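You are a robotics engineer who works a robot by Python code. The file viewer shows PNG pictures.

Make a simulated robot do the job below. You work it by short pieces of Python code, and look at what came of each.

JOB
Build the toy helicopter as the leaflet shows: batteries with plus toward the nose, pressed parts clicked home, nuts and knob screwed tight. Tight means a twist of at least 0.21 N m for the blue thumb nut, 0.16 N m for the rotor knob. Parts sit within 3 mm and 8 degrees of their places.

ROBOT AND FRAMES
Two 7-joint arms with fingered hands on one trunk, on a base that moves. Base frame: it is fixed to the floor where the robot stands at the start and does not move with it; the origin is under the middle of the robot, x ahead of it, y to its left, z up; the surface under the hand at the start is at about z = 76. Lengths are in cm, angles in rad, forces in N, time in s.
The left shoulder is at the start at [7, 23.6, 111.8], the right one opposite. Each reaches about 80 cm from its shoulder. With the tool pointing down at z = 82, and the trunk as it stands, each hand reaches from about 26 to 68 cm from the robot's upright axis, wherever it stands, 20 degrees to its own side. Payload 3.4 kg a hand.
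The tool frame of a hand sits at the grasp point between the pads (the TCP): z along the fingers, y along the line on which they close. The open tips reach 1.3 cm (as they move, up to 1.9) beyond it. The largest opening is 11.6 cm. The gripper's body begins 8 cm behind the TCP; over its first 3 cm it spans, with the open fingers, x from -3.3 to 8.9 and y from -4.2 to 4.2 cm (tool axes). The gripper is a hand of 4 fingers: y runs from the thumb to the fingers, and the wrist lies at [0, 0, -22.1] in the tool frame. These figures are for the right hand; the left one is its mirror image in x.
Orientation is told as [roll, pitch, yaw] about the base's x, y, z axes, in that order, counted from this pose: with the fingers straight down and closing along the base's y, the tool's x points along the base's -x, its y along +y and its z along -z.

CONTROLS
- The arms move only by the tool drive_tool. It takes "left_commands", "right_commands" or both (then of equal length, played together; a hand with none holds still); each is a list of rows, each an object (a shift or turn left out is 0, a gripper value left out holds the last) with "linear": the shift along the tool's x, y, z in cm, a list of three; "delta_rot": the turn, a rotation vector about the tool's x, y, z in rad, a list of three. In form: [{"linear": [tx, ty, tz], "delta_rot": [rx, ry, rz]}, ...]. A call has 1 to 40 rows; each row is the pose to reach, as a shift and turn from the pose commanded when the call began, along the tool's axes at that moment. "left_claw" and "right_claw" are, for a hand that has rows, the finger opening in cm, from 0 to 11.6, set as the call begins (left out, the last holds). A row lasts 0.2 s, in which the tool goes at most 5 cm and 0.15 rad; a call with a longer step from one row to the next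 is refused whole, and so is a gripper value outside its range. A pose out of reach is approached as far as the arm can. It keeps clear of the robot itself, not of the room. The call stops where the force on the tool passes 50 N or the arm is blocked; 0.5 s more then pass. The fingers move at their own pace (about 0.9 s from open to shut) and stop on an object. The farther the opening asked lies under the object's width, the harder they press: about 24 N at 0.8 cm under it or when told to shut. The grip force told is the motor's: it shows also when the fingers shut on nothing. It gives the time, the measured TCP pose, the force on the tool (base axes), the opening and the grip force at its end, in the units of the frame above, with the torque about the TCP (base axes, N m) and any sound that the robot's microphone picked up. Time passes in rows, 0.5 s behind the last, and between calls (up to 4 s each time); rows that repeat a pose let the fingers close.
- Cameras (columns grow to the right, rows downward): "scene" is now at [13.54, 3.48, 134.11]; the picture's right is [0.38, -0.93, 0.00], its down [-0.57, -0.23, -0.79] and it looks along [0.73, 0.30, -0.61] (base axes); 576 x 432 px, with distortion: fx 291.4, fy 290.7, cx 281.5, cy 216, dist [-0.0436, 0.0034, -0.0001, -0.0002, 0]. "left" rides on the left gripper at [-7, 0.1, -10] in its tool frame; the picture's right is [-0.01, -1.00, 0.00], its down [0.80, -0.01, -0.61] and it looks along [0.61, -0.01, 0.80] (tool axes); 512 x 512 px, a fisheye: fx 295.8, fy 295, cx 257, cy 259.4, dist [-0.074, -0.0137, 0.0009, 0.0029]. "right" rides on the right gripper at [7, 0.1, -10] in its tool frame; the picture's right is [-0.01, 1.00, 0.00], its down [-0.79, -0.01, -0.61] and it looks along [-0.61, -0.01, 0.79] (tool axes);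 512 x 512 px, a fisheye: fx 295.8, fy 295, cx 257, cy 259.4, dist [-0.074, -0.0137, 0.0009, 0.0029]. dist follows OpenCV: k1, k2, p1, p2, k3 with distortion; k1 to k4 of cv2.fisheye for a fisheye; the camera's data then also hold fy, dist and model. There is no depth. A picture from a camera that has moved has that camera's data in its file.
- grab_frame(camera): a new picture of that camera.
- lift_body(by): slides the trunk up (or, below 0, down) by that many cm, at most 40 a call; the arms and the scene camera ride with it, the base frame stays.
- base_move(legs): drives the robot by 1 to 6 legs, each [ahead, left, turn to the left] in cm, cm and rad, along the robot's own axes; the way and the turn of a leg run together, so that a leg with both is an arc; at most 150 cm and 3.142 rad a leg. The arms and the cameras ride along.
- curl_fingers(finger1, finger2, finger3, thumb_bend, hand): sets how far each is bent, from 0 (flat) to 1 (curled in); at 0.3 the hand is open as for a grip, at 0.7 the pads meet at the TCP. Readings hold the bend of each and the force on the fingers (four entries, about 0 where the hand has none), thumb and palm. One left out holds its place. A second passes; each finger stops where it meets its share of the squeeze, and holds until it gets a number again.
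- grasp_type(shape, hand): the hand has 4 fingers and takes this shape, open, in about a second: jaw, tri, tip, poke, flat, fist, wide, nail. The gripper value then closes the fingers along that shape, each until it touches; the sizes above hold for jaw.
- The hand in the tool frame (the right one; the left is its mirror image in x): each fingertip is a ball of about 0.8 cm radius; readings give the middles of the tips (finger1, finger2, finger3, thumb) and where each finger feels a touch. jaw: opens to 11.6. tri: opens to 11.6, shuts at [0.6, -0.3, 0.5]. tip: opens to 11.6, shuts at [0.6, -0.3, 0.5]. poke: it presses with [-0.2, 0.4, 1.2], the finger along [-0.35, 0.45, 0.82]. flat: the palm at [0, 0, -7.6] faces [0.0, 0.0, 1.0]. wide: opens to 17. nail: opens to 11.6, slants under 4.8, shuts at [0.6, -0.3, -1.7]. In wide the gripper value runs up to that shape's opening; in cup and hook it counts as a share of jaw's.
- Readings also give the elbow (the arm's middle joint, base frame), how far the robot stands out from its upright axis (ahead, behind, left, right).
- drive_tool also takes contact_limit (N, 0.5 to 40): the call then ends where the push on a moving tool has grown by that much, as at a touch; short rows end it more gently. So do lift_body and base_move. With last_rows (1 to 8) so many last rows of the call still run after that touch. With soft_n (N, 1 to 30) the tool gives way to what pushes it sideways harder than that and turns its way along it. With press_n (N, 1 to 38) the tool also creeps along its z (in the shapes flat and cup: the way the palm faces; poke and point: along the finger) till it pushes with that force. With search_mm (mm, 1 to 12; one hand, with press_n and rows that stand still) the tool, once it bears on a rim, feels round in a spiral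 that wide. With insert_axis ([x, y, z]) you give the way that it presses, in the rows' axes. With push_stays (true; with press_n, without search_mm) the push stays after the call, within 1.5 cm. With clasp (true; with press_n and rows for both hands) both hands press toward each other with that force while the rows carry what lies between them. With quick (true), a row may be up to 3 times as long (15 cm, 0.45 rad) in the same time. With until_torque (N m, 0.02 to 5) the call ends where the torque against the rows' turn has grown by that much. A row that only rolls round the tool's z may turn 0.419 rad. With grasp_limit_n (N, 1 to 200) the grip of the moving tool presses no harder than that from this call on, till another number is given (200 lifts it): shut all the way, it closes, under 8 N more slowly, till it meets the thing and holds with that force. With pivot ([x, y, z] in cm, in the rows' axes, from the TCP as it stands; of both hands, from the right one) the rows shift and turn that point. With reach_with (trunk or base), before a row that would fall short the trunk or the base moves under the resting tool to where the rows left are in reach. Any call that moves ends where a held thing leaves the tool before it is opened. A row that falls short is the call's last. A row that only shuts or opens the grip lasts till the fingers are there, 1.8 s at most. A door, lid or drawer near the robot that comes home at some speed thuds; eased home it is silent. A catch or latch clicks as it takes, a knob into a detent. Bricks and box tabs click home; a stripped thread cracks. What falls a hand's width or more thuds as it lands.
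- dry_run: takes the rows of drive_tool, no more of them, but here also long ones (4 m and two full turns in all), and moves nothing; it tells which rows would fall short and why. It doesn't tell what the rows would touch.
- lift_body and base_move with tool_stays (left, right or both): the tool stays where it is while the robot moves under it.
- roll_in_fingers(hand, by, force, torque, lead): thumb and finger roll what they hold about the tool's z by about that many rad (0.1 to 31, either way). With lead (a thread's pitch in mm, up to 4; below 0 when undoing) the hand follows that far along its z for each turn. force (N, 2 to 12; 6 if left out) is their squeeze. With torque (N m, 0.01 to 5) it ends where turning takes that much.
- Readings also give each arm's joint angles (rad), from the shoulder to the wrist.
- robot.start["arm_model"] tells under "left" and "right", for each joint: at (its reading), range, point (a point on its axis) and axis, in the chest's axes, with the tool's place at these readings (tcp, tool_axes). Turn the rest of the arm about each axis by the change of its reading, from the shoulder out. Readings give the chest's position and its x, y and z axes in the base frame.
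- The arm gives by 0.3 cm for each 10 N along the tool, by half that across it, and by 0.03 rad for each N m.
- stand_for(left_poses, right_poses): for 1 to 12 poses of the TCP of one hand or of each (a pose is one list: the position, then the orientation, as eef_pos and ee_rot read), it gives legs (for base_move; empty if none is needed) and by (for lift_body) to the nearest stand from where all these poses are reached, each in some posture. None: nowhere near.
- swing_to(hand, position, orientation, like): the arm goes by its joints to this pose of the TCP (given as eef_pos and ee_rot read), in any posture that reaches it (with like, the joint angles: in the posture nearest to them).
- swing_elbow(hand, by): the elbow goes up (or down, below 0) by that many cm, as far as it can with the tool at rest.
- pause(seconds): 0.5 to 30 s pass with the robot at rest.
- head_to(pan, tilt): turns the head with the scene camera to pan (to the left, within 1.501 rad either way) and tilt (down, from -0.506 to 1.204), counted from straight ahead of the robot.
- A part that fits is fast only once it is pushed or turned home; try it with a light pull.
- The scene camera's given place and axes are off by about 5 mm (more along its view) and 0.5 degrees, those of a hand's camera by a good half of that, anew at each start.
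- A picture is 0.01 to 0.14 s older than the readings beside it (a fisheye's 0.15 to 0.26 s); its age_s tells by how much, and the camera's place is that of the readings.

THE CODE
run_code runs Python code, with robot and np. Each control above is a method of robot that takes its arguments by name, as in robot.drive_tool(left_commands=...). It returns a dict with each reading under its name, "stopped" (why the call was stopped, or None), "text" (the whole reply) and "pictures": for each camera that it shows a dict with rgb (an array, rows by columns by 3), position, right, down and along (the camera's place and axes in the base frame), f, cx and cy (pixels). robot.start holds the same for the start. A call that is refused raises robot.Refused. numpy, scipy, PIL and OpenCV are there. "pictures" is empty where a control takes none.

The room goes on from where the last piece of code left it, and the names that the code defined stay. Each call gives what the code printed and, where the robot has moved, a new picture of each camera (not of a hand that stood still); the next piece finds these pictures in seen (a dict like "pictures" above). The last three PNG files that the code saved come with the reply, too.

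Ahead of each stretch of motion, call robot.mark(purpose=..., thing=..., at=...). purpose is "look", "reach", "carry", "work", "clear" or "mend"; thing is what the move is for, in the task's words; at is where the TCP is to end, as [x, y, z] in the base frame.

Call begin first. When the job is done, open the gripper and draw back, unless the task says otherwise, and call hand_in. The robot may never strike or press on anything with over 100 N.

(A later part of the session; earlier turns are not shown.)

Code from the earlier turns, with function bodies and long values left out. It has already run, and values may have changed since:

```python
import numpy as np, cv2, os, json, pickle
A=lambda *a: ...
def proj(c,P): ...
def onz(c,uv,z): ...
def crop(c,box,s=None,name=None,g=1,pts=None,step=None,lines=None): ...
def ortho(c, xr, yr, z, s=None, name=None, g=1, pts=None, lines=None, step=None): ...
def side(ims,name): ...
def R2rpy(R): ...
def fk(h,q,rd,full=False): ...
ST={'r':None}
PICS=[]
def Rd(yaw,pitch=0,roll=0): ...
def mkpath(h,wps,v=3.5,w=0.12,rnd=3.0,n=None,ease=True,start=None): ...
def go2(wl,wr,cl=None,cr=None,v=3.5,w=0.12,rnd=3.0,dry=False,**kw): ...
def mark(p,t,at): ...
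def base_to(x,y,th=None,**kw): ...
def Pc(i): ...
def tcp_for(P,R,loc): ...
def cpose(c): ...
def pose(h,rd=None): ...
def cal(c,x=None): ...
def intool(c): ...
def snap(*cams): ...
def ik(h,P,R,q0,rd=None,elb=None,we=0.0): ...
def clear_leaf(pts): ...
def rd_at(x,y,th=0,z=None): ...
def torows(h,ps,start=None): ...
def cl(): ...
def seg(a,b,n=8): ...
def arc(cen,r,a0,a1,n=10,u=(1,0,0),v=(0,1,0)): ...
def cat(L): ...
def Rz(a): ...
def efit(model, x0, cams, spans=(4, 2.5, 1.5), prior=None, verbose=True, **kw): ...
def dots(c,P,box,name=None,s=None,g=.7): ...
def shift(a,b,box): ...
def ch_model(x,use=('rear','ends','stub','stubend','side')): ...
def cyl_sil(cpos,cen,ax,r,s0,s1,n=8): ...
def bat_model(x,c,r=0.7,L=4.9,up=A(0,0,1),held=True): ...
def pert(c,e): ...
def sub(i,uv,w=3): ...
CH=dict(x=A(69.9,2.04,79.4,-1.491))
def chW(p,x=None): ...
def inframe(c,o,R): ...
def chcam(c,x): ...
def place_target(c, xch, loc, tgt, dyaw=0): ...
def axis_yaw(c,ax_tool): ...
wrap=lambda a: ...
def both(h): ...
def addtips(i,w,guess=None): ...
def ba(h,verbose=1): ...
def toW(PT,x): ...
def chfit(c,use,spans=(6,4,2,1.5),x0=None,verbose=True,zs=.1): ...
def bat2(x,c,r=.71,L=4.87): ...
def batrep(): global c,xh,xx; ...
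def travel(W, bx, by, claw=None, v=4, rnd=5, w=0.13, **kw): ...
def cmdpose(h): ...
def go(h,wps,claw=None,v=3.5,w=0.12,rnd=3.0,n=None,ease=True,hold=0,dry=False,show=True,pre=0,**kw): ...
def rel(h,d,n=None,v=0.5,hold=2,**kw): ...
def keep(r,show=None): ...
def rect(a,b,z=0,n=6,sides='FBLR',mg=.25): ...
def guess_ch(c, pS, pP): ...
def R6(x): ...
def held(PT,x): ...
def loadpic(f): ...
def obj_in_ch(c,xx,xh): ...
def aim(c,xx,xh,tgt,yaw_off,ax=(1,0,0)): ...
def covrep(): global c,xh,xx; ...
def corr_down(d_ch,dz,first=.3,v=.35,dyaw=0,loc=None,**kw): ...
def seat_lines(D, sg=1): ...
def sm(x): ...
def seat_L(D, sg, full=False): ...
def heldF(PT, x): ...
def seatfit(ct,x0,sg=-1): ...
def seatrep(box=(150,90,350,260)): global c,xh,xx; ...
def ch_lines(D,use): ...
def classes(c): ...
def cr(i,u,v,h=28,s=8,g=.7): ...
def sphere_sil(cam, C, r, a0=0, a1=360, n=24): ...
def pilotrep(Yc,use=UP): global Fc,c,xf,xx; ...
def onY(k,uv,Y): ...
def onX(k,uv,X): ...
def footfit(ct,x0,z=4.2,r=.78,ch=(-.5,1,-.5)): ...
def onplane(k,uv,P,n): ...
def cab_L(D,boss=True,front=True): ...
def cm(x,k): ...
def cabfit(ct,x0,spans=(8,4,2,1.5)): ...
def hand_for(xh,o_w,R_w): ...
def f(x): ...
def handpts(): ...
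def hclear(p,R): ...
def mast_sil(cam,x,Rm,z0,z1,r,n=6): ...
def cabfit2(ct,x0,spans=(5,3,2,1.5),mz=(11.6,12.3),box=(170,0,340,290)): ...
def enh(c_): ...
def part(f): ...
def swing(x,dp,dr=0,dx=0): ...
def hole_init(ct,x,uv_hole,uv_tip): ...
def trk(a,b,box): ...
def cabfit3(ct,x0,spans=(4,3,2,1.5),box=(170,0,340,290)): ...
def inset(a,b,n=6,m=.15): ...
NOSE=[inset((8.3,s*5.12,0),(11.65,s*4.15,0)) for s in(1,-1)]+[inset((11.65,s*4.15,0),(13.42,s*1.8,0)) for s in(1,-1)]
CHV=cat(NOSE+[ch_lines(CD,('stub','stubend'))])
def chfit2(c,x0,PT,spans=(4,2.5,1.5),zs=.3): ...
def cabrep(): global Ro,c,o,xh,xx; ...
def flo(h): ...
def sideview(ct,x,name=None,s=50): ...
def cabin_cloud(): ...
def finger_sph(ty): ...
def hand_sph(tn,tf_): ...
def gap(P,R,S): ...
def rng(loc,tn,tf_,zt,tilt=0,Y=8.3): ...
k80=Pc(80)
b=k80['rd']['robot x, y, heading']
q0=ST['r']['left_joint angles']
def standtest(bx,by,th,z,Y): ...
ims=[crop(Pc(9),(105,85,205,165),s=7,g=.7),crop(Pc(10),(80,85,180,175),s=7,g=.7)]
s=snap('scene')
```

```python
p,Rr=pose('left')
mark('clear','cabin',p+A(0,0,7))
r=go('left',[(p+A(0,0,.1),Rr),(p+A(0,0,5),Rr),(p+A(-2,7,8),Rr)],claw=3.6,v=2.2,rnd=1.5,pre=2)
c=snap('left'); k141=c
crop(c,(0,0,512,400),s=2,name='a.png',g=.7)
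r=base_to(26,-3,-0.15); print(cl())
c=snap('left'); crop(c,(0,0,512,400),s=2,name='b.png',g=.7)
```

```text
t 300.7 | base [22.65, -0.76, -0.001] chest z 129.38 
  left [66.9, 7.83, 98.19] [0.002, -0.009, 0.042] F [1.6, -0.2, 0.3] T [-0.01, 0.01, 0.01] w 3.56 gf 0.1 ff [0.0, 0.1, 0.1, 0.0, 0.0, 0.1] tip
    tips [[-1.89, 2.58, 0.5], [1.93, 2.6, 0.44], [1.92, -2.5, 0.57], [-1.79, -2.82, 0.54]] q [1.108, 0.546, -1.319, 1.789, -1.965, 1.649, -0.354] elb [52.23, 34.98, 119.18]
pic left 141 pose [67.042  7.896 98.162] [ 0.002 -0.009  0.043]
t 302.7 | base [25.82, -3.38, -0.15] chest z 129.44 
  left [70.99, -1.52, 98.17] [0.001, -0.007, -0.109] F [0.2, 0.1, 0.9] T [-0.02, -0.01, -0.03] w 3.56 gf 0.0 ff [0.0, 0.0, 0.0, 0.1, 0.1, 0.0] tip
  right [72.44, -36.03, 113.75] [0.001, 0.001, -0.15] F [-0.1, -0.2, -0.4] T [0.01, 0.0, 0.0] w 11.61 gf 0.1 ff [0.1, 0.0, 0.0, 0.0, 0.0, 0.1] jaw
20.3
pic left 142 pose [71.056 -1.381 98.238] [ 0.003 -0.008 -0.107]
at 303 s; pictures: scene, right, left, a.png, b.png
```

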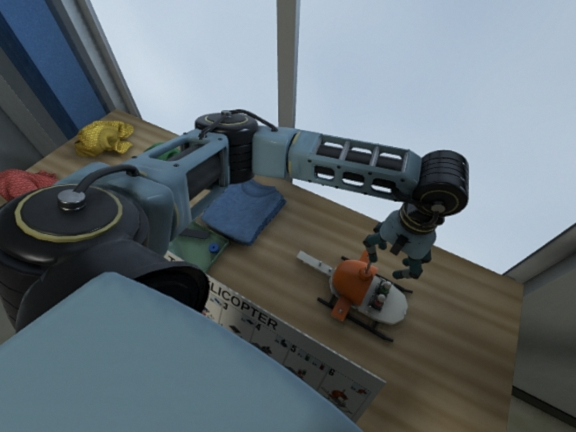

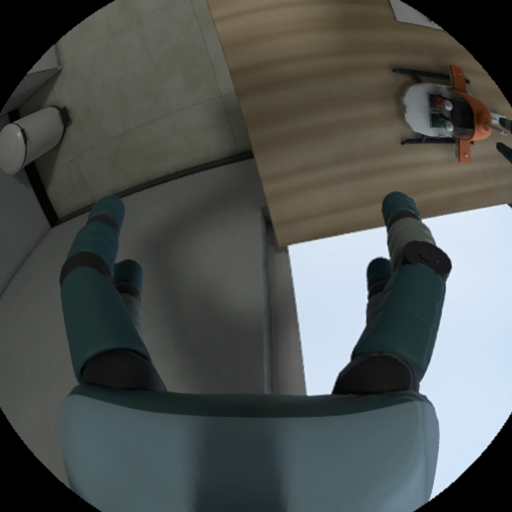

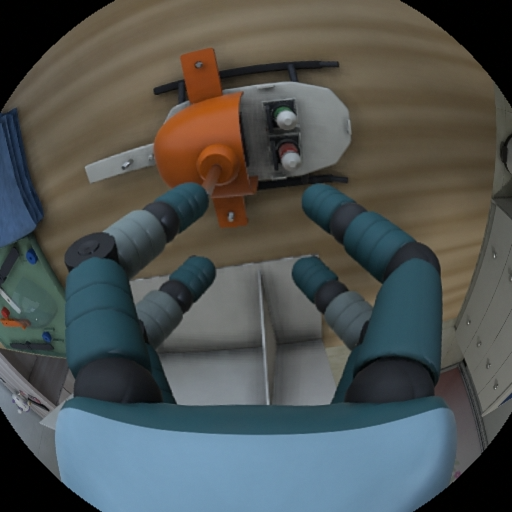

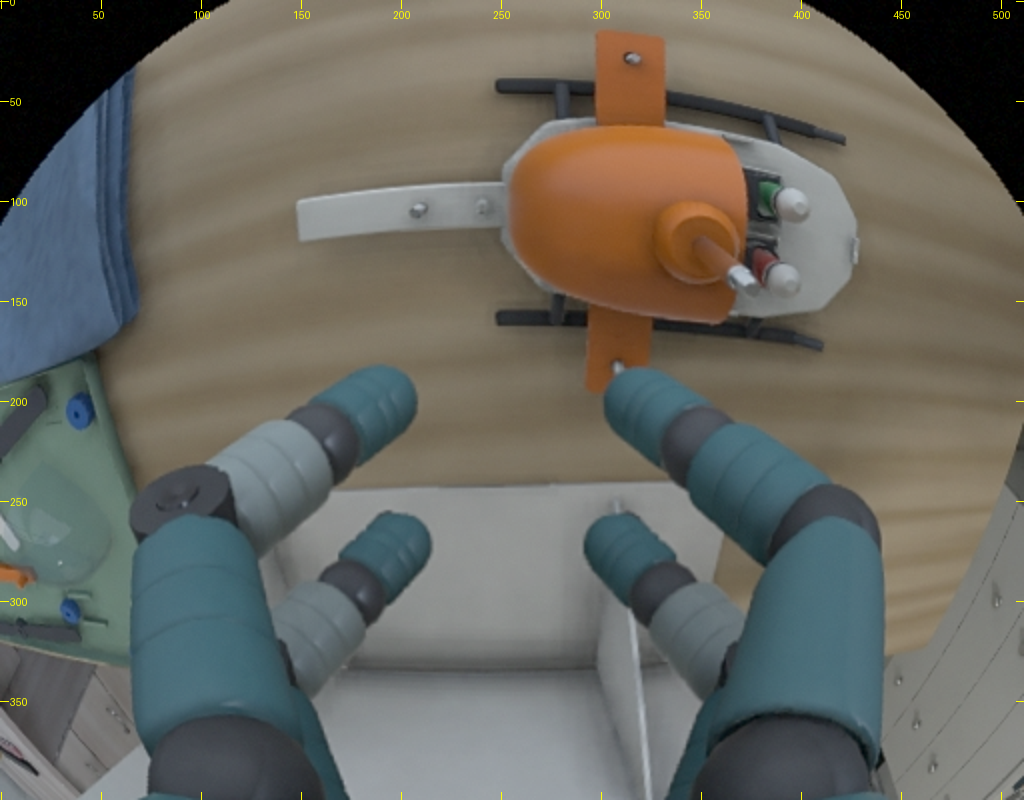

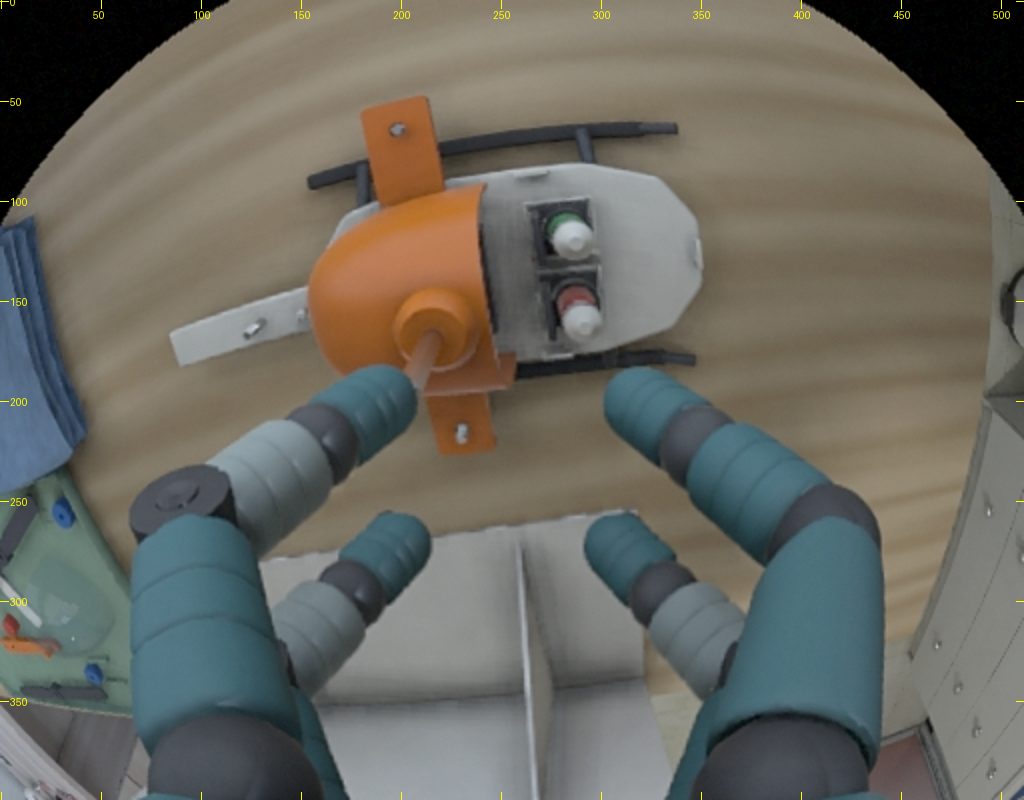

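```python
k142=c
def flange_L(w=1.6,L=9.9,z=.5,sides=(1,-1),edges='FRE',y0=6.2):
    Ls=[]
    for s in sides:
        if 'F' in edges: Ls.append(seg((w,s*y0,z),(w,s*(L-.4),z),7))
        if 'R' in edges: Ls.append(seg((-w,s*y0,z),(-w,s*(L-.4),z),7))
        if 'E' in edges: Ls.append(seg((-w+.35,s*L,z),(w-.35,s*L,z),7))
    return cat(Ls)
def m2(x,k): return toW(cat([CHV,flange_L(x[4],x[5],edges='RE')]),x[:4])
x=efit(m2,[*CH['x'],1.6,9.9],[c],spans=(6,4,2,1.5),prior=[1,1,.15,.1,.3,.5])
xx=x[:4].copy(); CH['x']=xx.copy()
dots(c,m2(x,0)[0],(70,30,370,240),'a.png',g=.7)
k=chcam(c,xx); print('stud tips',onz(k,[(196.7,64),(230.6,218.5)],1.8))
NC=A(58.85,39.4,77.3); Rn=Rd(1.65); TL=tcp_for(NC,Rn,(-1.88,0,.45))
Rr_=Rd(xx[3]+np.pi); TR=chW((9.6,0,-.28))+A(0,0,.5); print(TL,TR)
WL=[(A(68,14,97),Rd(.5)),(A(61,34,91),Rd(1.45)),(TL+A(0,0,5),Rn)]
WR=[(A(73,-24,104),Rd(.8)),(TR+A(0,-1,13),Rr_),(TR+A(0,0,8),Rr_)]
go2(WL,WR,dry=True)
print([hclear(*q) for q in mkpath('left',WL)])
```

```text
fit [71.475  2.462 79.579 -1.522  1.854 10.018] sd [0.016 0.019 0.037 0.001 0.032 0.029] n 77 med 0.19
stud tips [[-0.144  8.383  1.8  ]
 [-0.007 -8.337  1.8  ]]
[58.999 37.526 77.75 ] [71.939 -7.126 79.799]
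dry 18 every row is in reach
left fingertips at the last pose, as now bent (base frame): [[56.2, 39.1, 82.1], [56.5, 35.3, 82.1], [61.6, 35.7, 82.1], [61.5, 39.4, 82.1]]
right fingertips at the last pose, as now bent (base frame): [[65.4, -9.2, 87.3], [65.2, -5.4, 87.3], [78.4, -4.8, 87.3], [78.6, -8.6, 87.3]]
[np.float64(18.1), np.float64(18.5), np.float64(17.5), np.float64(16.5), np.float64(15.5), np.float64(14.6), np.float64(13.6), np.float64(12.6), np.float64(11.8), np.float64(11.0), np.float64(10.3), np.float64(9.8), np.float64(9.5), np.float64(9.4), np.float64(9.7), np.float64(9.6), np.float64(9.4), np.float64(9.4)]
at 303 s; pictures: scene, a.png
```

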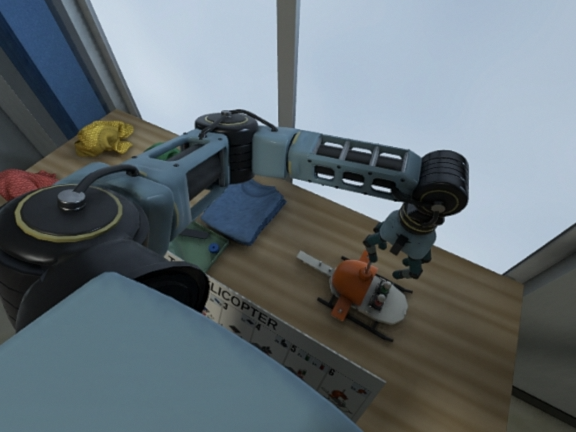

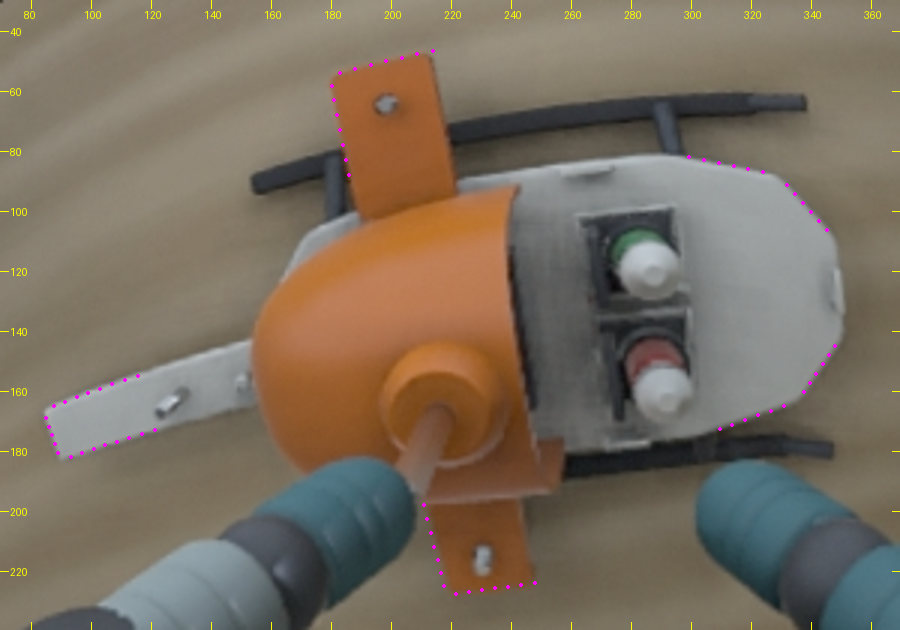

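```python
mark('reach','blue thumb nut',TL)
n=max(len(mkpath('left',WL,3.5,.12,3)),len(mkpath('right',WR,3.5,.12,3)))
def go2(wl,wr,cl=None,cr=None,v=3.5,w=0.12,rnd=3.0,dry=False,hold=2,**kw):
    sl,sr=cmdpose('left'),cmdpose('right')
    n=max(len(mkpath('left',wl,v,w,rnd,start=sl)),len(mkpath('right',wr,v,w,rnd,start=sr)))
    pl,pr=mkpath('left',wl,v,w,rnd,n,start=sl),mkpath('right',wr,v,w,rnd,n,start=sr)
    a=dict(left_commands=torows('left',pl+[pl[-1]]*hold,sl),right_commands=torows('right',pr+[pr[-1]]*hold,sr))
    if dry:
        r=robot.dry_run(**a); print('dry',n,r['text'].split('\n')[0]); return r
    if cl is not None: a['left_claw']=cl
    if cr is not None: a['right_claw']=cr
    return keep(robot.drive_tool(**a,**kw),'both')
r=go2(WL,WR,cl=3.8)
def clr(): return round(clear_leaf(fk('right',ST['r']['right_joint angles'],ST['r'],True)[2]),1)
print(cl(),clr(),r['right_joint angles'],r['left_joint angles'])
c,cr_=snap('left','right')
crop(c,(0,0,512,400),s=2,name='a.png',g=.7); crop(cr_,(0,0,512,400),s=2,name='b.png',g=.7)
```

```text
t 307.8 | base [25.82, -3.38, -0.15] chest z 129.6 
  left [59.15, 37.48, 82.44] [0.0, 0.002, 1.643] F [-1.2, 0.2, 0.5] T [0.03, 0.0, 0.02] w 3.68 gf 0.2 ff [0.1, 0.0, 0.0, 0.1, 0.1, 0.0] tip
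  right [71.87, -6.83, 87.67] [-0.004, 0.001, 1.612] F [-0.7, 0.3, -0.3] T [0.03, -0.01, 0.03] w 11.61 gf 0.0 ff [0.0, 0.0, 0.0, 0.1, 0.0, 0.0] jaw
  > left_mean force: [-0.18, 0.23, -0.2]
  > right_mean force: [0.34, 0.14, -0.28]
13.1 19.3 [1.077, 0.082, -1.531, 1.201, -2.04, 1.393, 0.958] [0.517, 1.62, -1.426, 1.915, -1.927, 0.709, 0.686]
pic left 144 pose [59.091 37.511 82.559] [-0.003  0.001  1.644]
pic right 145 pose [71.998 -6.903 87.753] [-0.005  0.001  1.614]
at 308 s; pictures: scene, right, left, a.png, b.png
```

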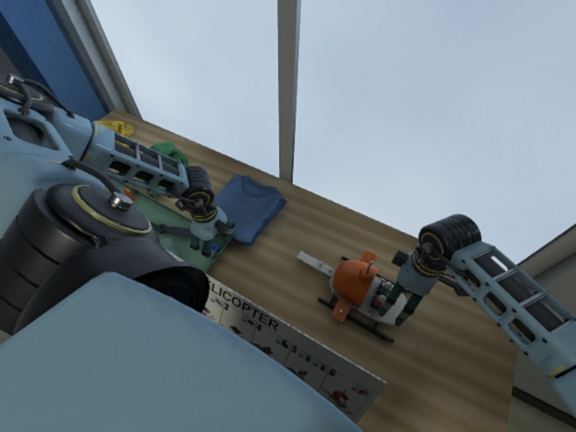

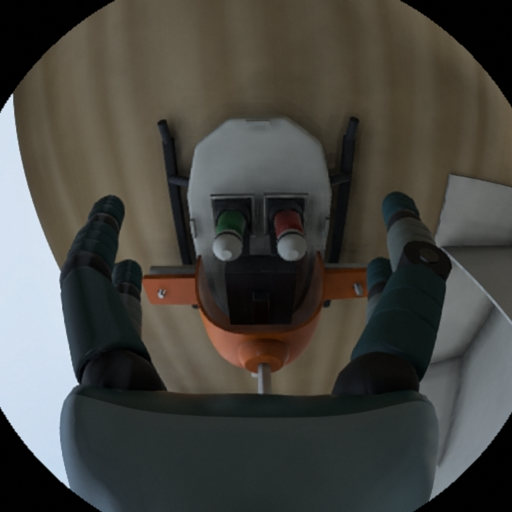

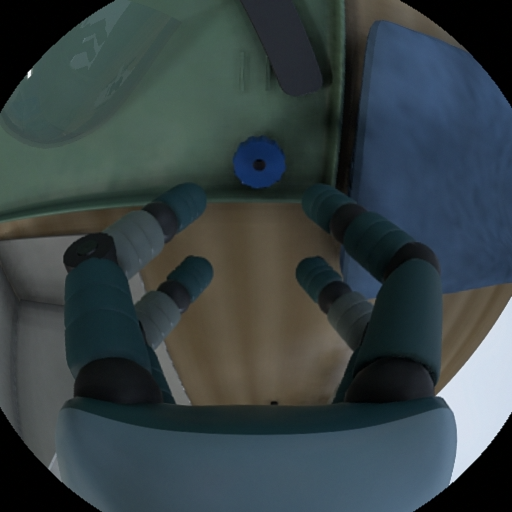

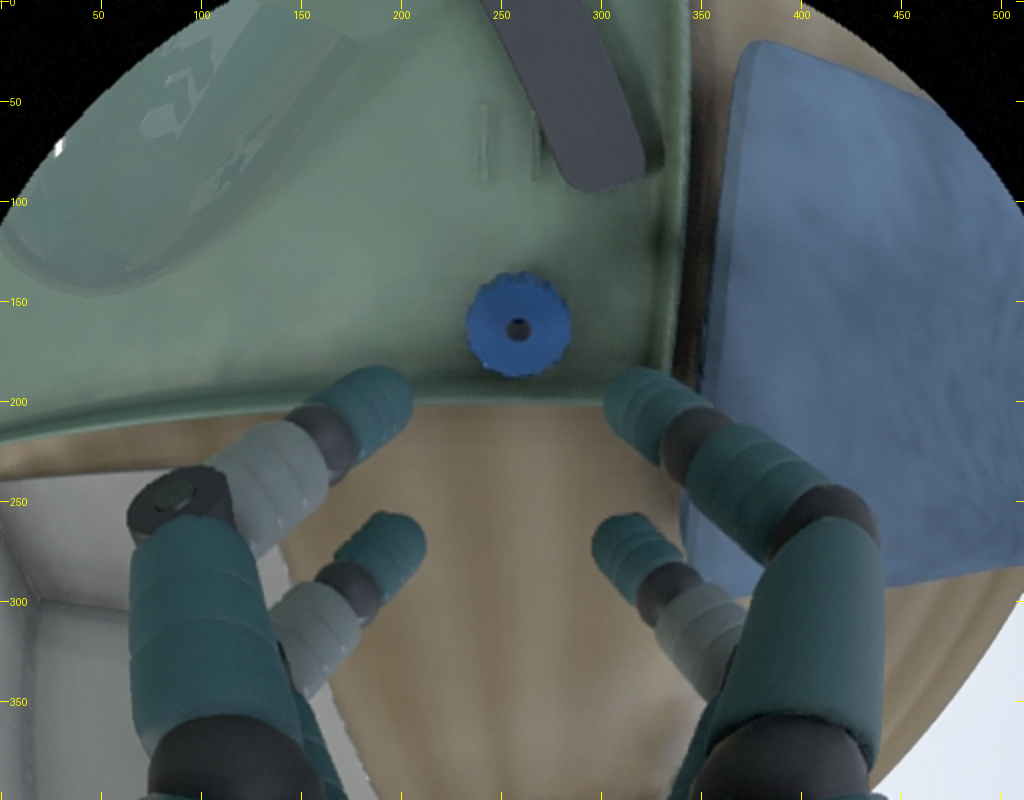

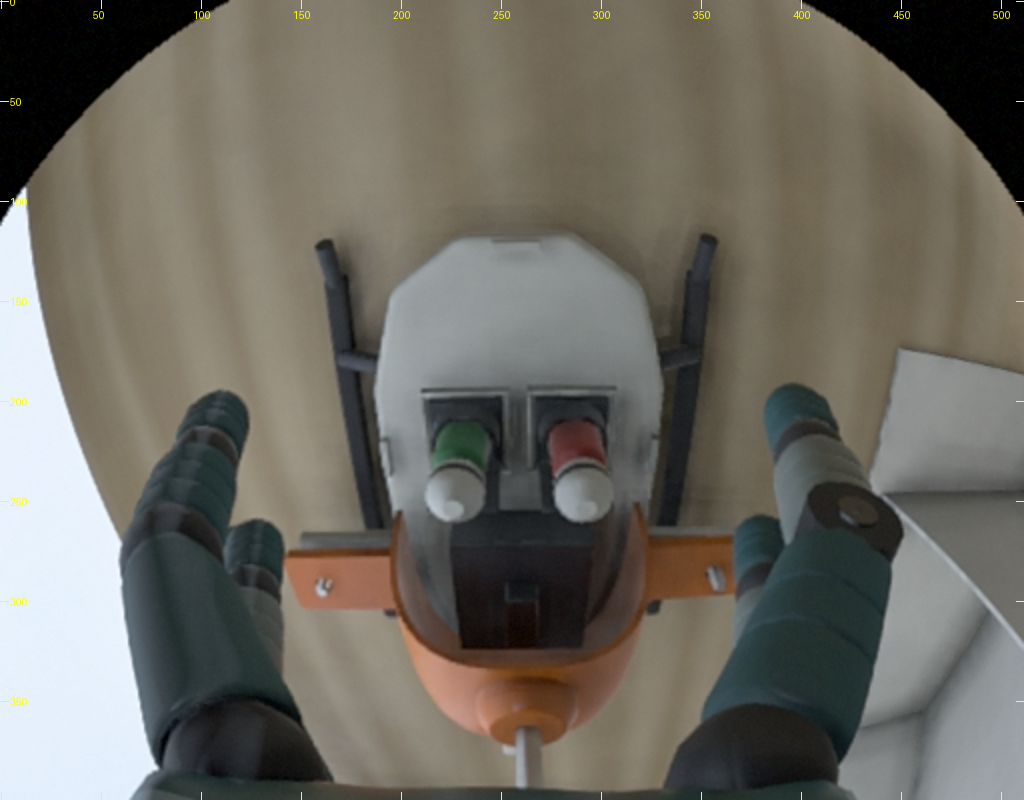

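```python
k145=cr_; k144=c
xr=chfit2(cr_,xx,cat(NOSE+[seg((5,s*5.12,0),(8,s*5.12,0),5) for s in(1,-1)]),spans=(6,4,2,1.5),zs=.2)
L=[chW([(1.3,s*5.2,z),(1.3,s*9.68,z)],xr) for s in(1,-1) for z in(0,)]
side([crop(cr_,(135,245,215,315),s=8,g=.6,lines=L),crop(cr_,(305,245,385,315),s=8,g=.6,lines=L)],'a.png')
crop(cr_,(135,180,385,400),s=4,g=.5,name='b.png')
k=chcam(cr_,xr); print(k['position'])
side([crop(k142,(175,40,230,110),s=9,g=.6),crop(k142,(205,175,265,235),s=10,g=.6)],'c.png')
```

```text
fit [71.322  2.574 78.94  -1.513] sd [0.087 0.022 0.067 0.01 ] n 31 med 0.27
[16.462 -0.179 18.73 ]
at 308 s; pictures: a.png, b.png, c.png
```

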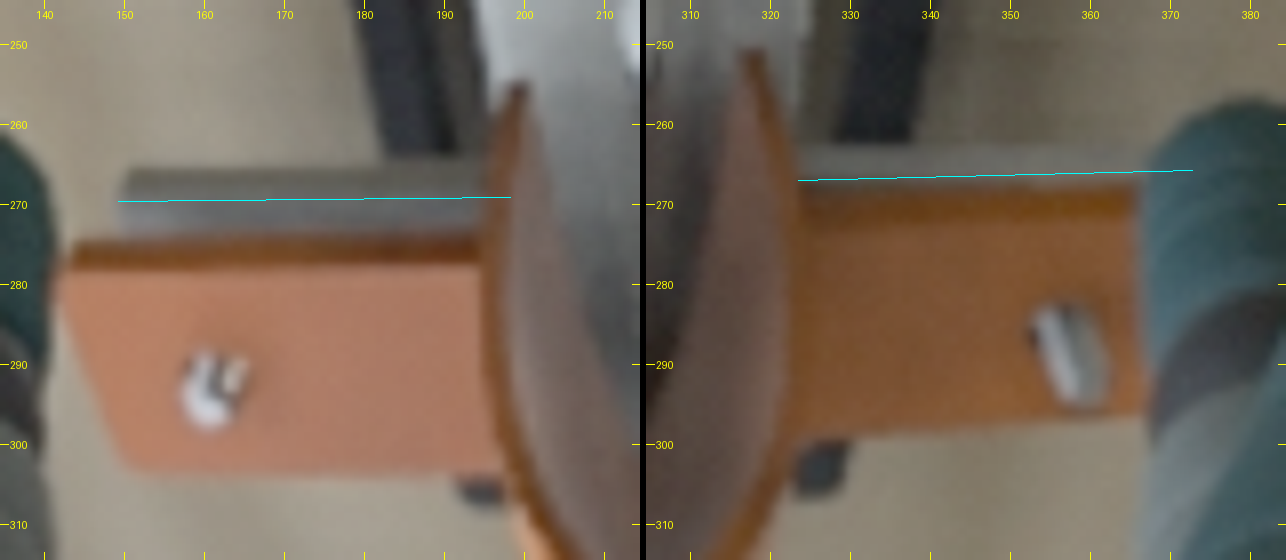

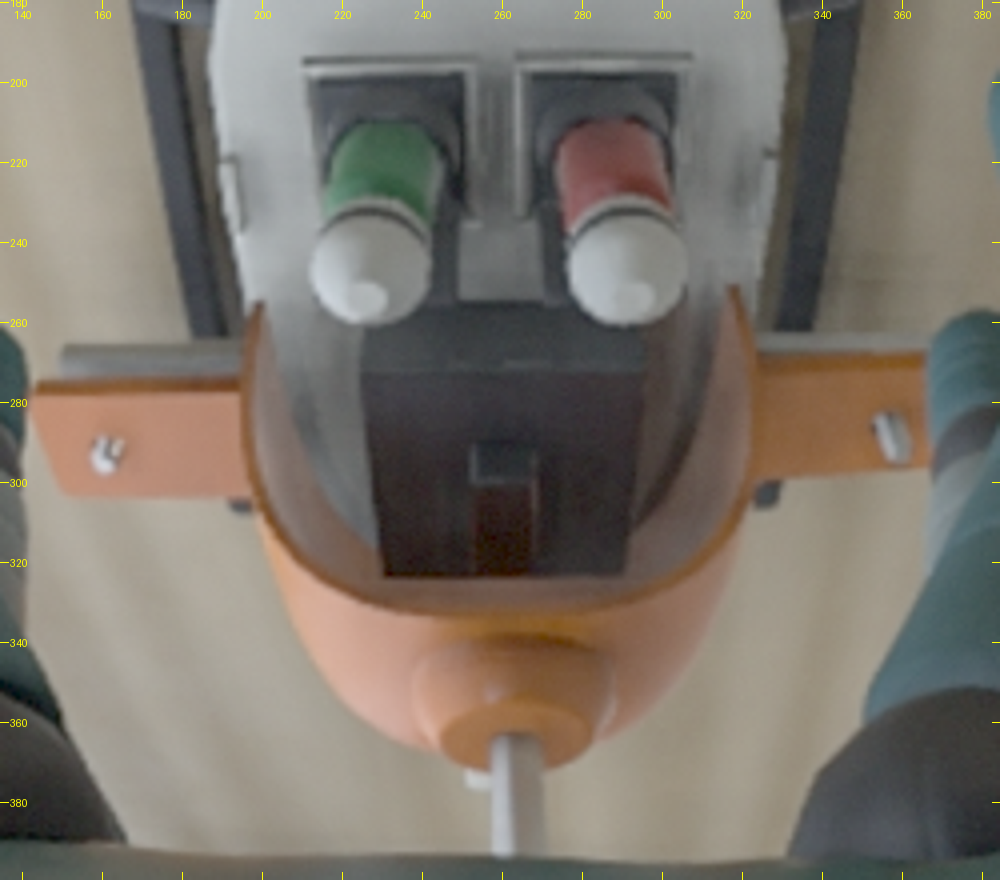

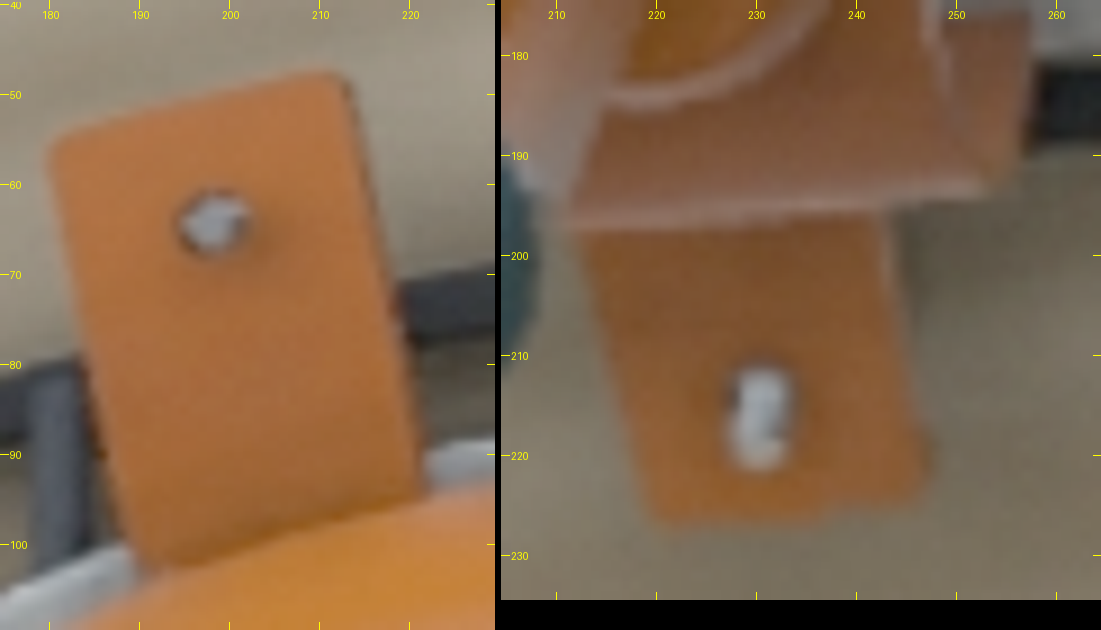

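```python
k113=Pc(113); k99=Pc(99)
side([crop(k113,(108,120,144,150),s=17,g=.8),crop(k99,(370,58,406,88),s=17,g=.8)],'a.png')
side([crop(k113,(25,240,65,280),s=14,g=.8),crop(k99,(440,203,500,243),s=12,g=.8)],'b.png')
# nearest views of the outrigger studs among the older pictures
for c_ in PICS[:62]:
    if c_['cam']=='left':
        c_=cal(c_)
        for s in(1,-1):
            P=chW((0,8.3*s,.9)); d=P-c_['position']
            if np.linalg.norm(d)<17.5: 
                u,v=proj(c_,P)
                if v<400 and 0<u<512 and v>0: print(c_['id'],s,round(np.linalg.norm(d),1),round(u),round(v),end=' | ')
```

```text
18 -1 17.4 388 173 | 20 -1 17.4 388 173 | 21 -1 17.3 388 173 | 22 1 16.6 90 182 | 22 -1 16.1 400 188 | 23 1 15.3 76 200 | 23 -1 14.7 415 206 | 24 1 15.2 74 202 | 24 -1 14.5 414 209 | 25 1 15.0 74 204 | 25 -1 14.5 420 212 | 27 1 15.0 73 203 | 27 -1 14.4 418 210 | 37 -1 14.8 145 169 | 38 1 16.9 463 206 | 38 -1 13.4 135 180 | 39 1 16.6 467 209 | 39 -1 13.0 132 184 | 40 1 16.4 465 210 | 40 -1 12.9 126 185 | 41 1 16.8 468 209 | 41 -1 13.0 136 181 | 48 1 16.5 414 180 | 48 -1 16.2 104 179 | 49 1 16.1 413 190 | 49 -1 16.1 98 190 | 50 1 16.0 414 189 | 50 -1 16.0 97 190 | 51 1 16.1 415 189 | 51 -1 16.0 99 188 | 56 -1 16.7 356 64 | 57 -1 14.4 374 66 | 58 -1 13.7 389 75 | 59 -1 13.3 389 72 | 60 -1 13.6 384 70 | 61 -1 13.1 392 69 |
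at 308 s; pictures: a.png, b.png
```

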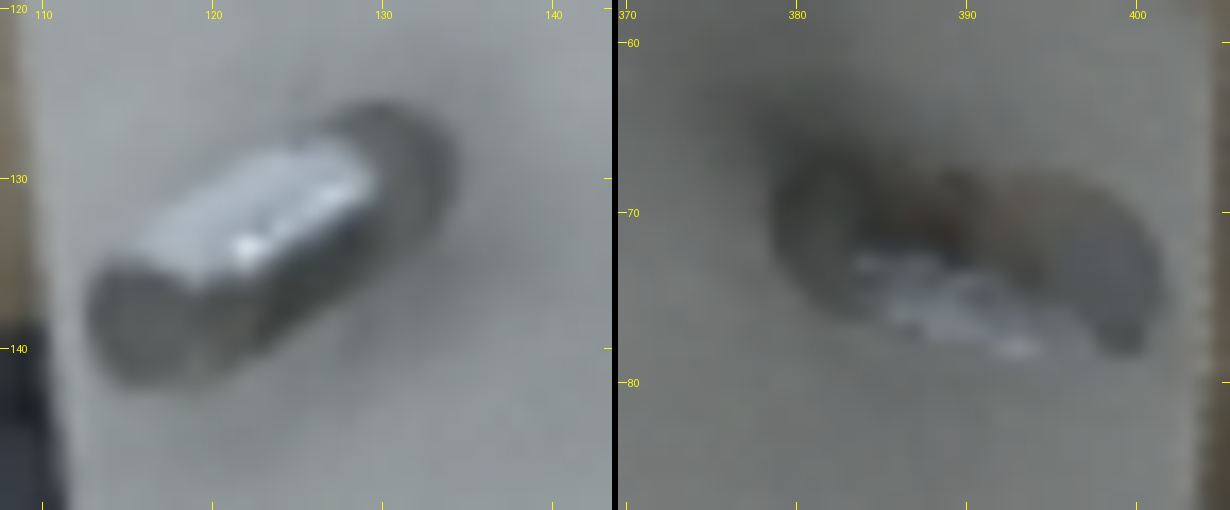

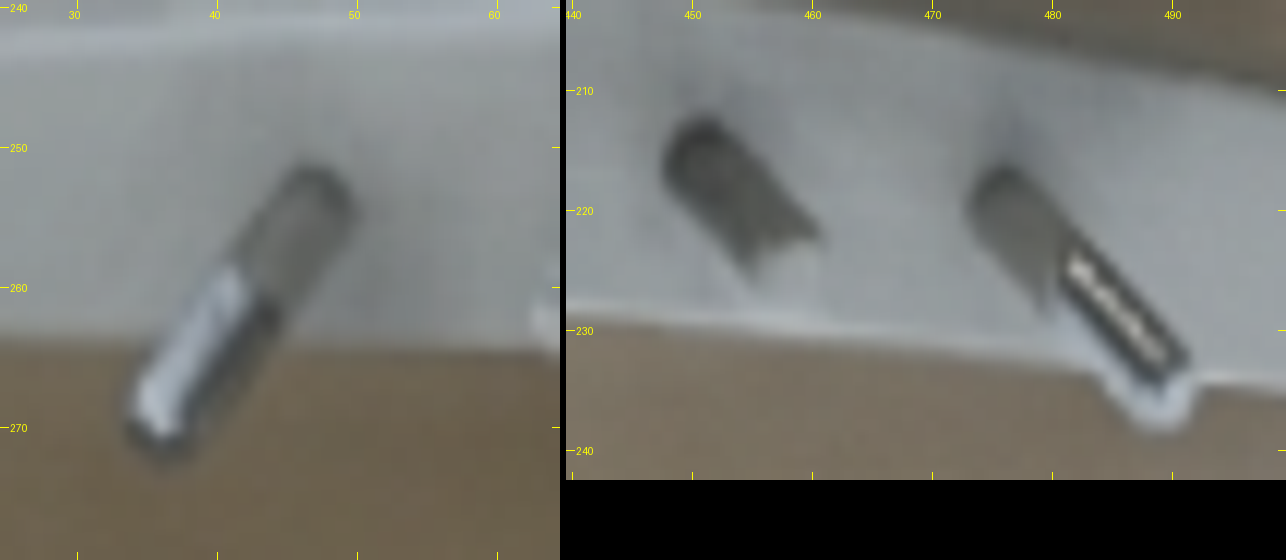

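```python
c=k144; p,Rr=cpose(c)
def nut_L(r=1.36,rh=.33,a0=0,a1=345): return cat([arc((0,0,0),r,a0,a1,20),arc((0,0,0),rh,0,330,12)])
P0=onz(c,[(259.3,164.3)],77.63)[0]
x=efit(lambda x,k:cat([arc((x[0],x[1],77.63),.33,0,330,12),arc((x[0],x[1],77.63),x[2],200,340,12)]),[P0[0],P0[1],1.4],[c],spans=(2,1.5))
NC=A(x[0],x[1],77.63); print('nut in tool',Rr.T@(NC-p))
dots(c,arc(NC,x[2],0,345,24)[0],(225,128,295,198),'a.png',g=.7,s=12)
# right camera: check against its own fingertips
ctr=intool(k145); tips=A([(1.9,6.6,.5),(-1.9,6.6,.5),(-1.9,-6.6,.5),(1.9,-6.6,.5)]); print(proj(ctr,tips).round(1))
crop(ctr,(60,170,450,300),s=3,name='b.png',g=.6,pts=tips)
pr,Rrr=cpose(k145)
xr=chfit2(k145,xx,cat(NOSE+[seg((5,s*5.12,0),(8,s*5.12,0),5) for s in(1,-1)]+[seg((1.3,6,-.55),(1.3,9.3,-.55)),seg((1.3,-6,-.55),(1.3,-8.3,-.55))]),spans=(6,4,2,1.5),zs=.2)
print('right TCP in chassis: by right cam',(pr-xr[:3])@Rz(xr[3]),'by left cam',(pr-xx[:3])@Rz(xx[3]))
```

```text
fit [59.184 39.365  1.36 ] sd [0.01  0.012 0.016] n 24 med 0.11
nut in tool [-1.847 -0.215  4.928]
[[406.2 206. ]
 [387.5 273. ]
 [125.7 275.3]
 [105.3 209.3]]
fit [71.517  2.475 79.384 -1.546] sd [0.023 0.019 0.031 0.002] n 44 med 0.16
right TCP in chassis: by right cam [9.388 0.246 8.368] by left cam [9.38  0.069 8.173]
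at 308 s; pictures: a.png, b.png
```

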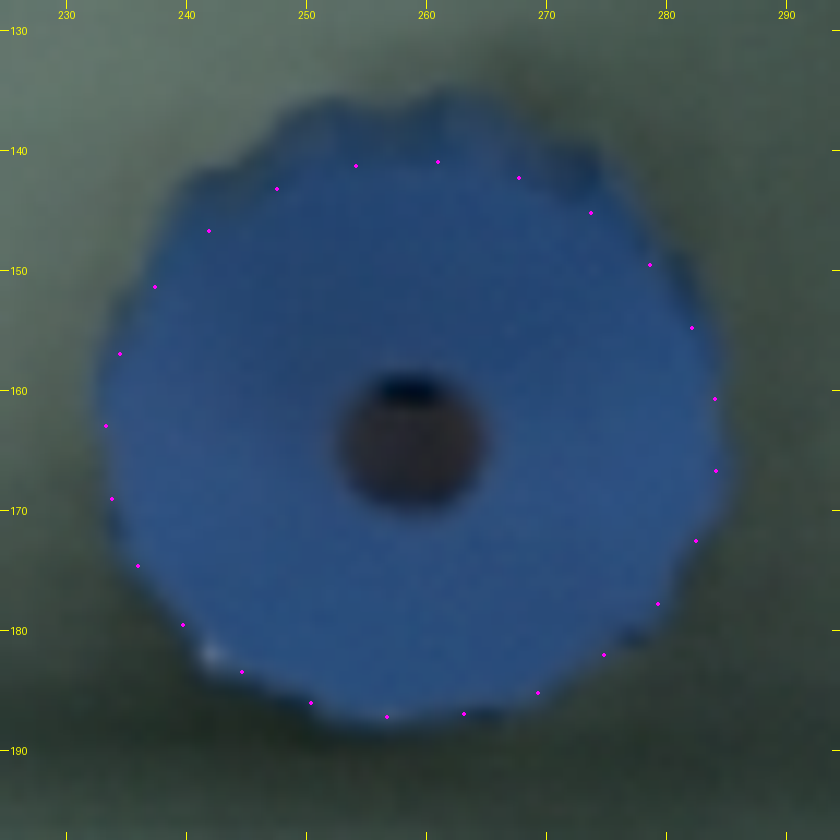

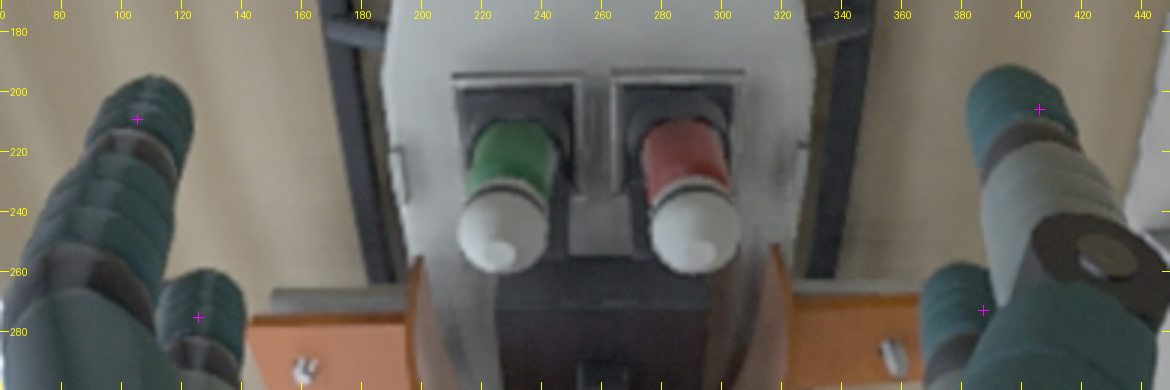

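```python
Rn=Rd(1.644); TL=tcp_for(A(NC[0],NC[1],77.38),Rn,(-1.88,0,.47)); 
pr,Rrr=pose('right'); TR=pr+Rz(xx[3])@A(.12,-.25,0)+A(0,0,-8.0); RR=Rd(1.612)
print(TL,TR)
r=go2([(TL+A(0,0,2),Rn),(TL,Rn)],[(TR+A(0,0,4),RR),(TR,RR)],v=1.8,rnd=1,contact_limit=3)
c,cr_=snap('left','right'); ct=intool(c)
xn=efit(lambda x,k:cat([arc(x,.33,0,330,12),arc(x,1.36,-60,60,8)]),[-1.88,0,.22],[ct],spans=(5,3,1.5),prior=[1,1,.05])
dots(ct,np.vstack([arc(xn,1.36,0,345,24)[0],arc(xn,.33,0,330,12)[0]]),(170,140,340,260),'a.png',g=.7)
crop(cr_,(0,100,512,420),s=2,name='b.png',g=.6)
```

```text
[59.321 37.49  77.85 ] [71.754 -7.035 79.753]
t 311.6 | base [25.82, -3.38, -0.15] chest z 129.6 
  left [59.21, 37.38, 77.92] [0.0, 0.002, 1.643] F [0.3, -0.7, 0.9] T [-0.02, -0.02, 0.01] w 3.68 gf 0.0 ff [0.0, 0.1, 0.0, 0.1, 0.1, 0.0] tip
  right [71.68, -7.16, 79.8] [0.004, -0.005, 1.612] F [0.9, 0.2, -0.1] T [0.01, 0.03, 0.0] w 11.61 gf 0.1 ff [0.0, 0.0, 0.1, 0.0, 0.1, 0.0] jaw
  > left_mean force: [-0.1, -0.21, 0.2]
  > right_mean force: [-0.15, 0.03, -0.62]
pic left 146 pose [59.284 37.411 77.998] [-0.002  0.001  1.644]
pic right 147 pose [71.751 -7.094 79.856] [ 0.004 -0.005  1.614]
fit [-1.955 -0.021  0.223] sd [0.026 0.008 0.043] n 23 med 0.12
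at 312 s; pictures: scene, right, left, a.png, b.png
```

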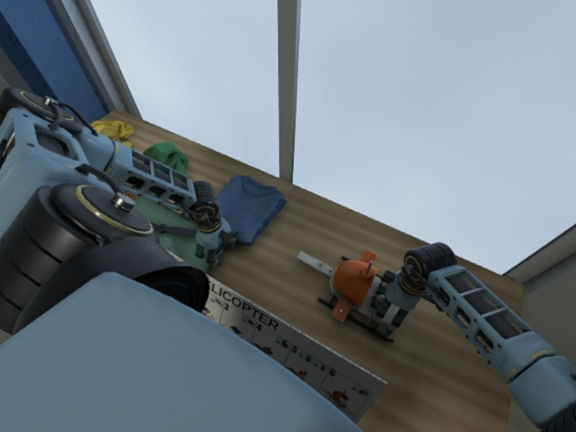

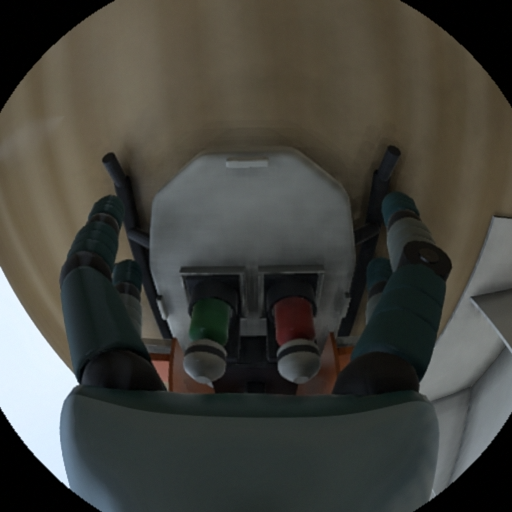

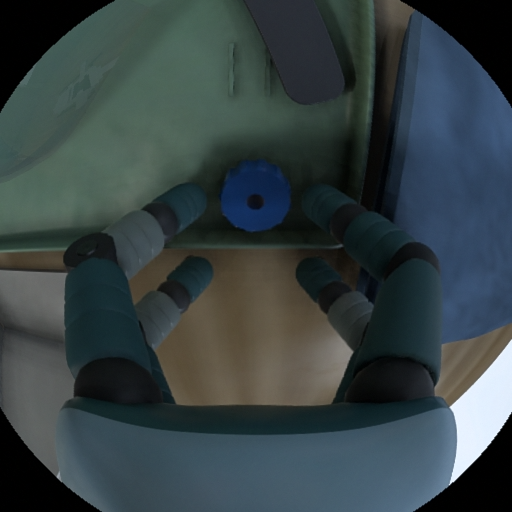

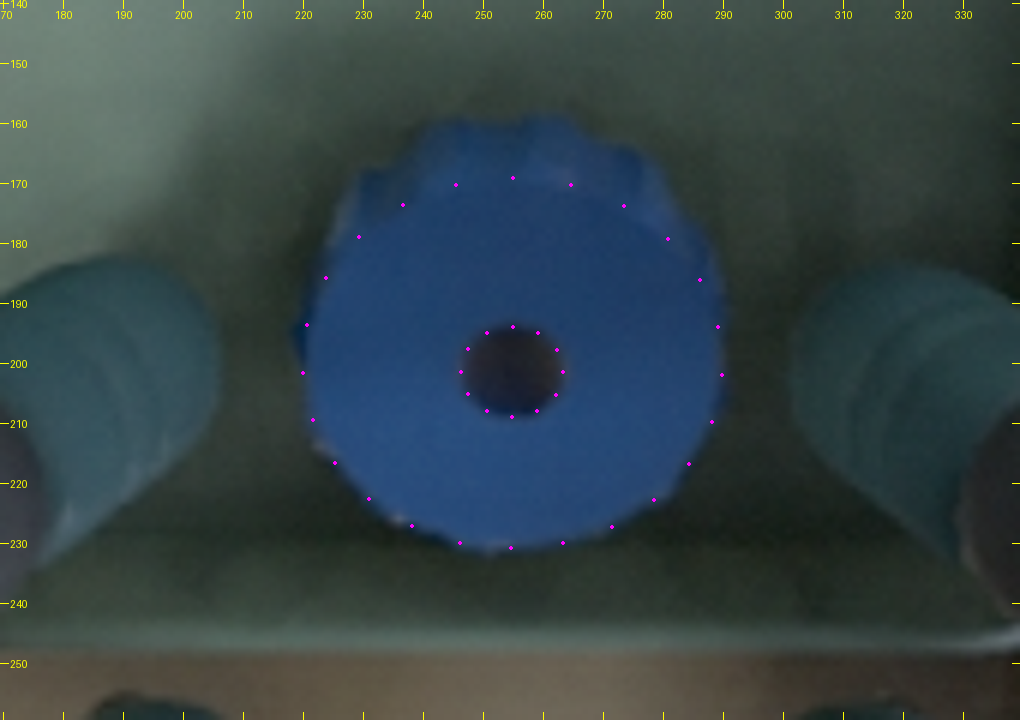

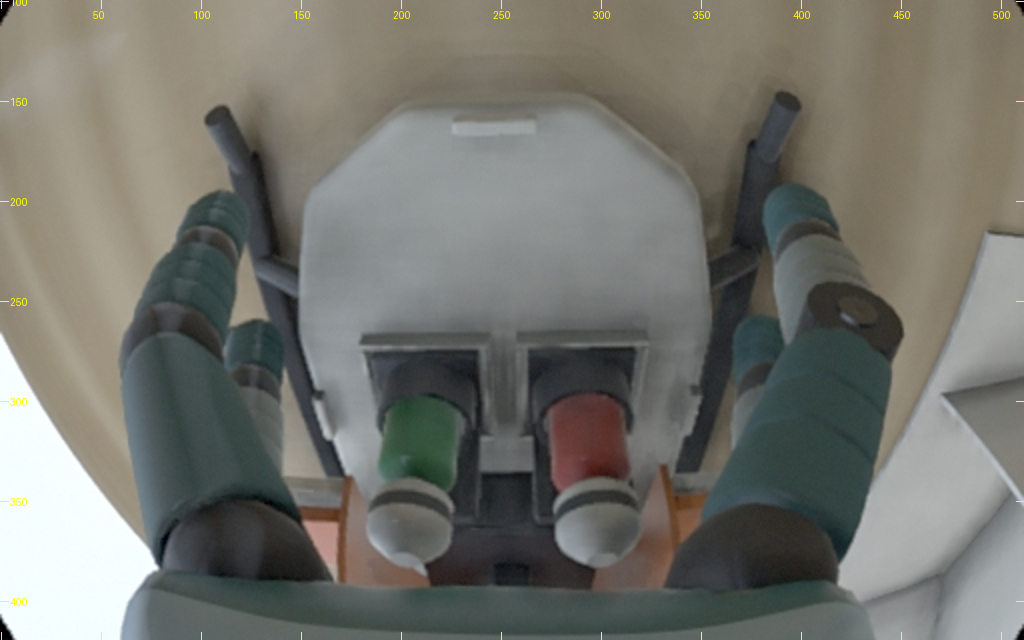

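```python
z0=dict(linear=[0,0,0],delta_rot=[0,0,0])
r=keep(robot.drive_tool(left_commands=[dict(linear=[-.04,0,.1],delta_rot=[0,0,0])]*6,right_commands=[z0]*6,left_claw=0,right_claw=0,grasp_limit_n=12),'both')
for h in('left','right'): print(r[h+'_fingertips'])
c,cr_=snap('left','right'); ct=intool(c)
xn=efit(lambda x,k:cat([arc(x,.33,0,330,12),arc(x,1.36,-50,50,8)]),[xn[0],xn[1],.2],[ct],spans=(5,3,1.5),prior=[1,1,.05])
dots(ct,np.vstack([arc(xn,1.36,0,345,24)[0],arc(xn,.33,0,330,12)[0]]),(170,140,340,260),'a.png',g=.7)
crop(cr_,(0,100,512,420),s=2,name='b.png',g=.6)
```

```text
t 313.5 | base [25.82, -3.38, -0.15] chest z 129.6 
  left [59.24, 37.49, 77.77] [0.0, 0.002, 1.643] F [-0.1, -0.5, 0.7] T [-0.03, -0.05, -0.01] w 1.27 gf 5.4 ff [0.7, 0.0, 0.0, 0.0, 0.6, 0.0] tip
  right [71.57, -7.15, 79.69] [0.004, -0.005, 1.612] F [0.0, 0.3, -0.5] T [0.01, 0.03, -0.01] w 9.33 gf 10.6 ff [0.4, 0.1, 0.5, 0.0, 0.1, 0.0] jaw
  > left_mean force: [-0.03, 0.03, 0.51]
  > left_touch: [[-1.92, 1.45, 0.47], -, -, [-1.96, -1.32, 0.48]]
  > right_mean force: [0.24, 0.06, 0.02]
  > right_touch: [[1.75, 4.16, 0.52], -, [-1.78, -5.3, 0.39], -]
[[-1.91, 2.19, 0.46], [1.91, 0.76, 0.51], [1.89, -0.7, 0.41], [-1.85, -1.91, 0.51]]
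[[1.9, 4.84, 0.56], [-1.87, 5.91, 0.45], [-1.87, -6.16, 0.36], [1.9, -5.18, 0.55]]
pic left 148 pose [59.214 37.414 77.813] [-0.003  0.001  1.644]
pic right 149 pose [71.654 -7.148 79.843] [ 0.002 -0.005  1.613]
fit [-1.884  0.106  0.158] sd [0.062 0.01  0.104] n 23 med 0.24
at 313 s; pictures: scene, right, left, a.png, b.png
```

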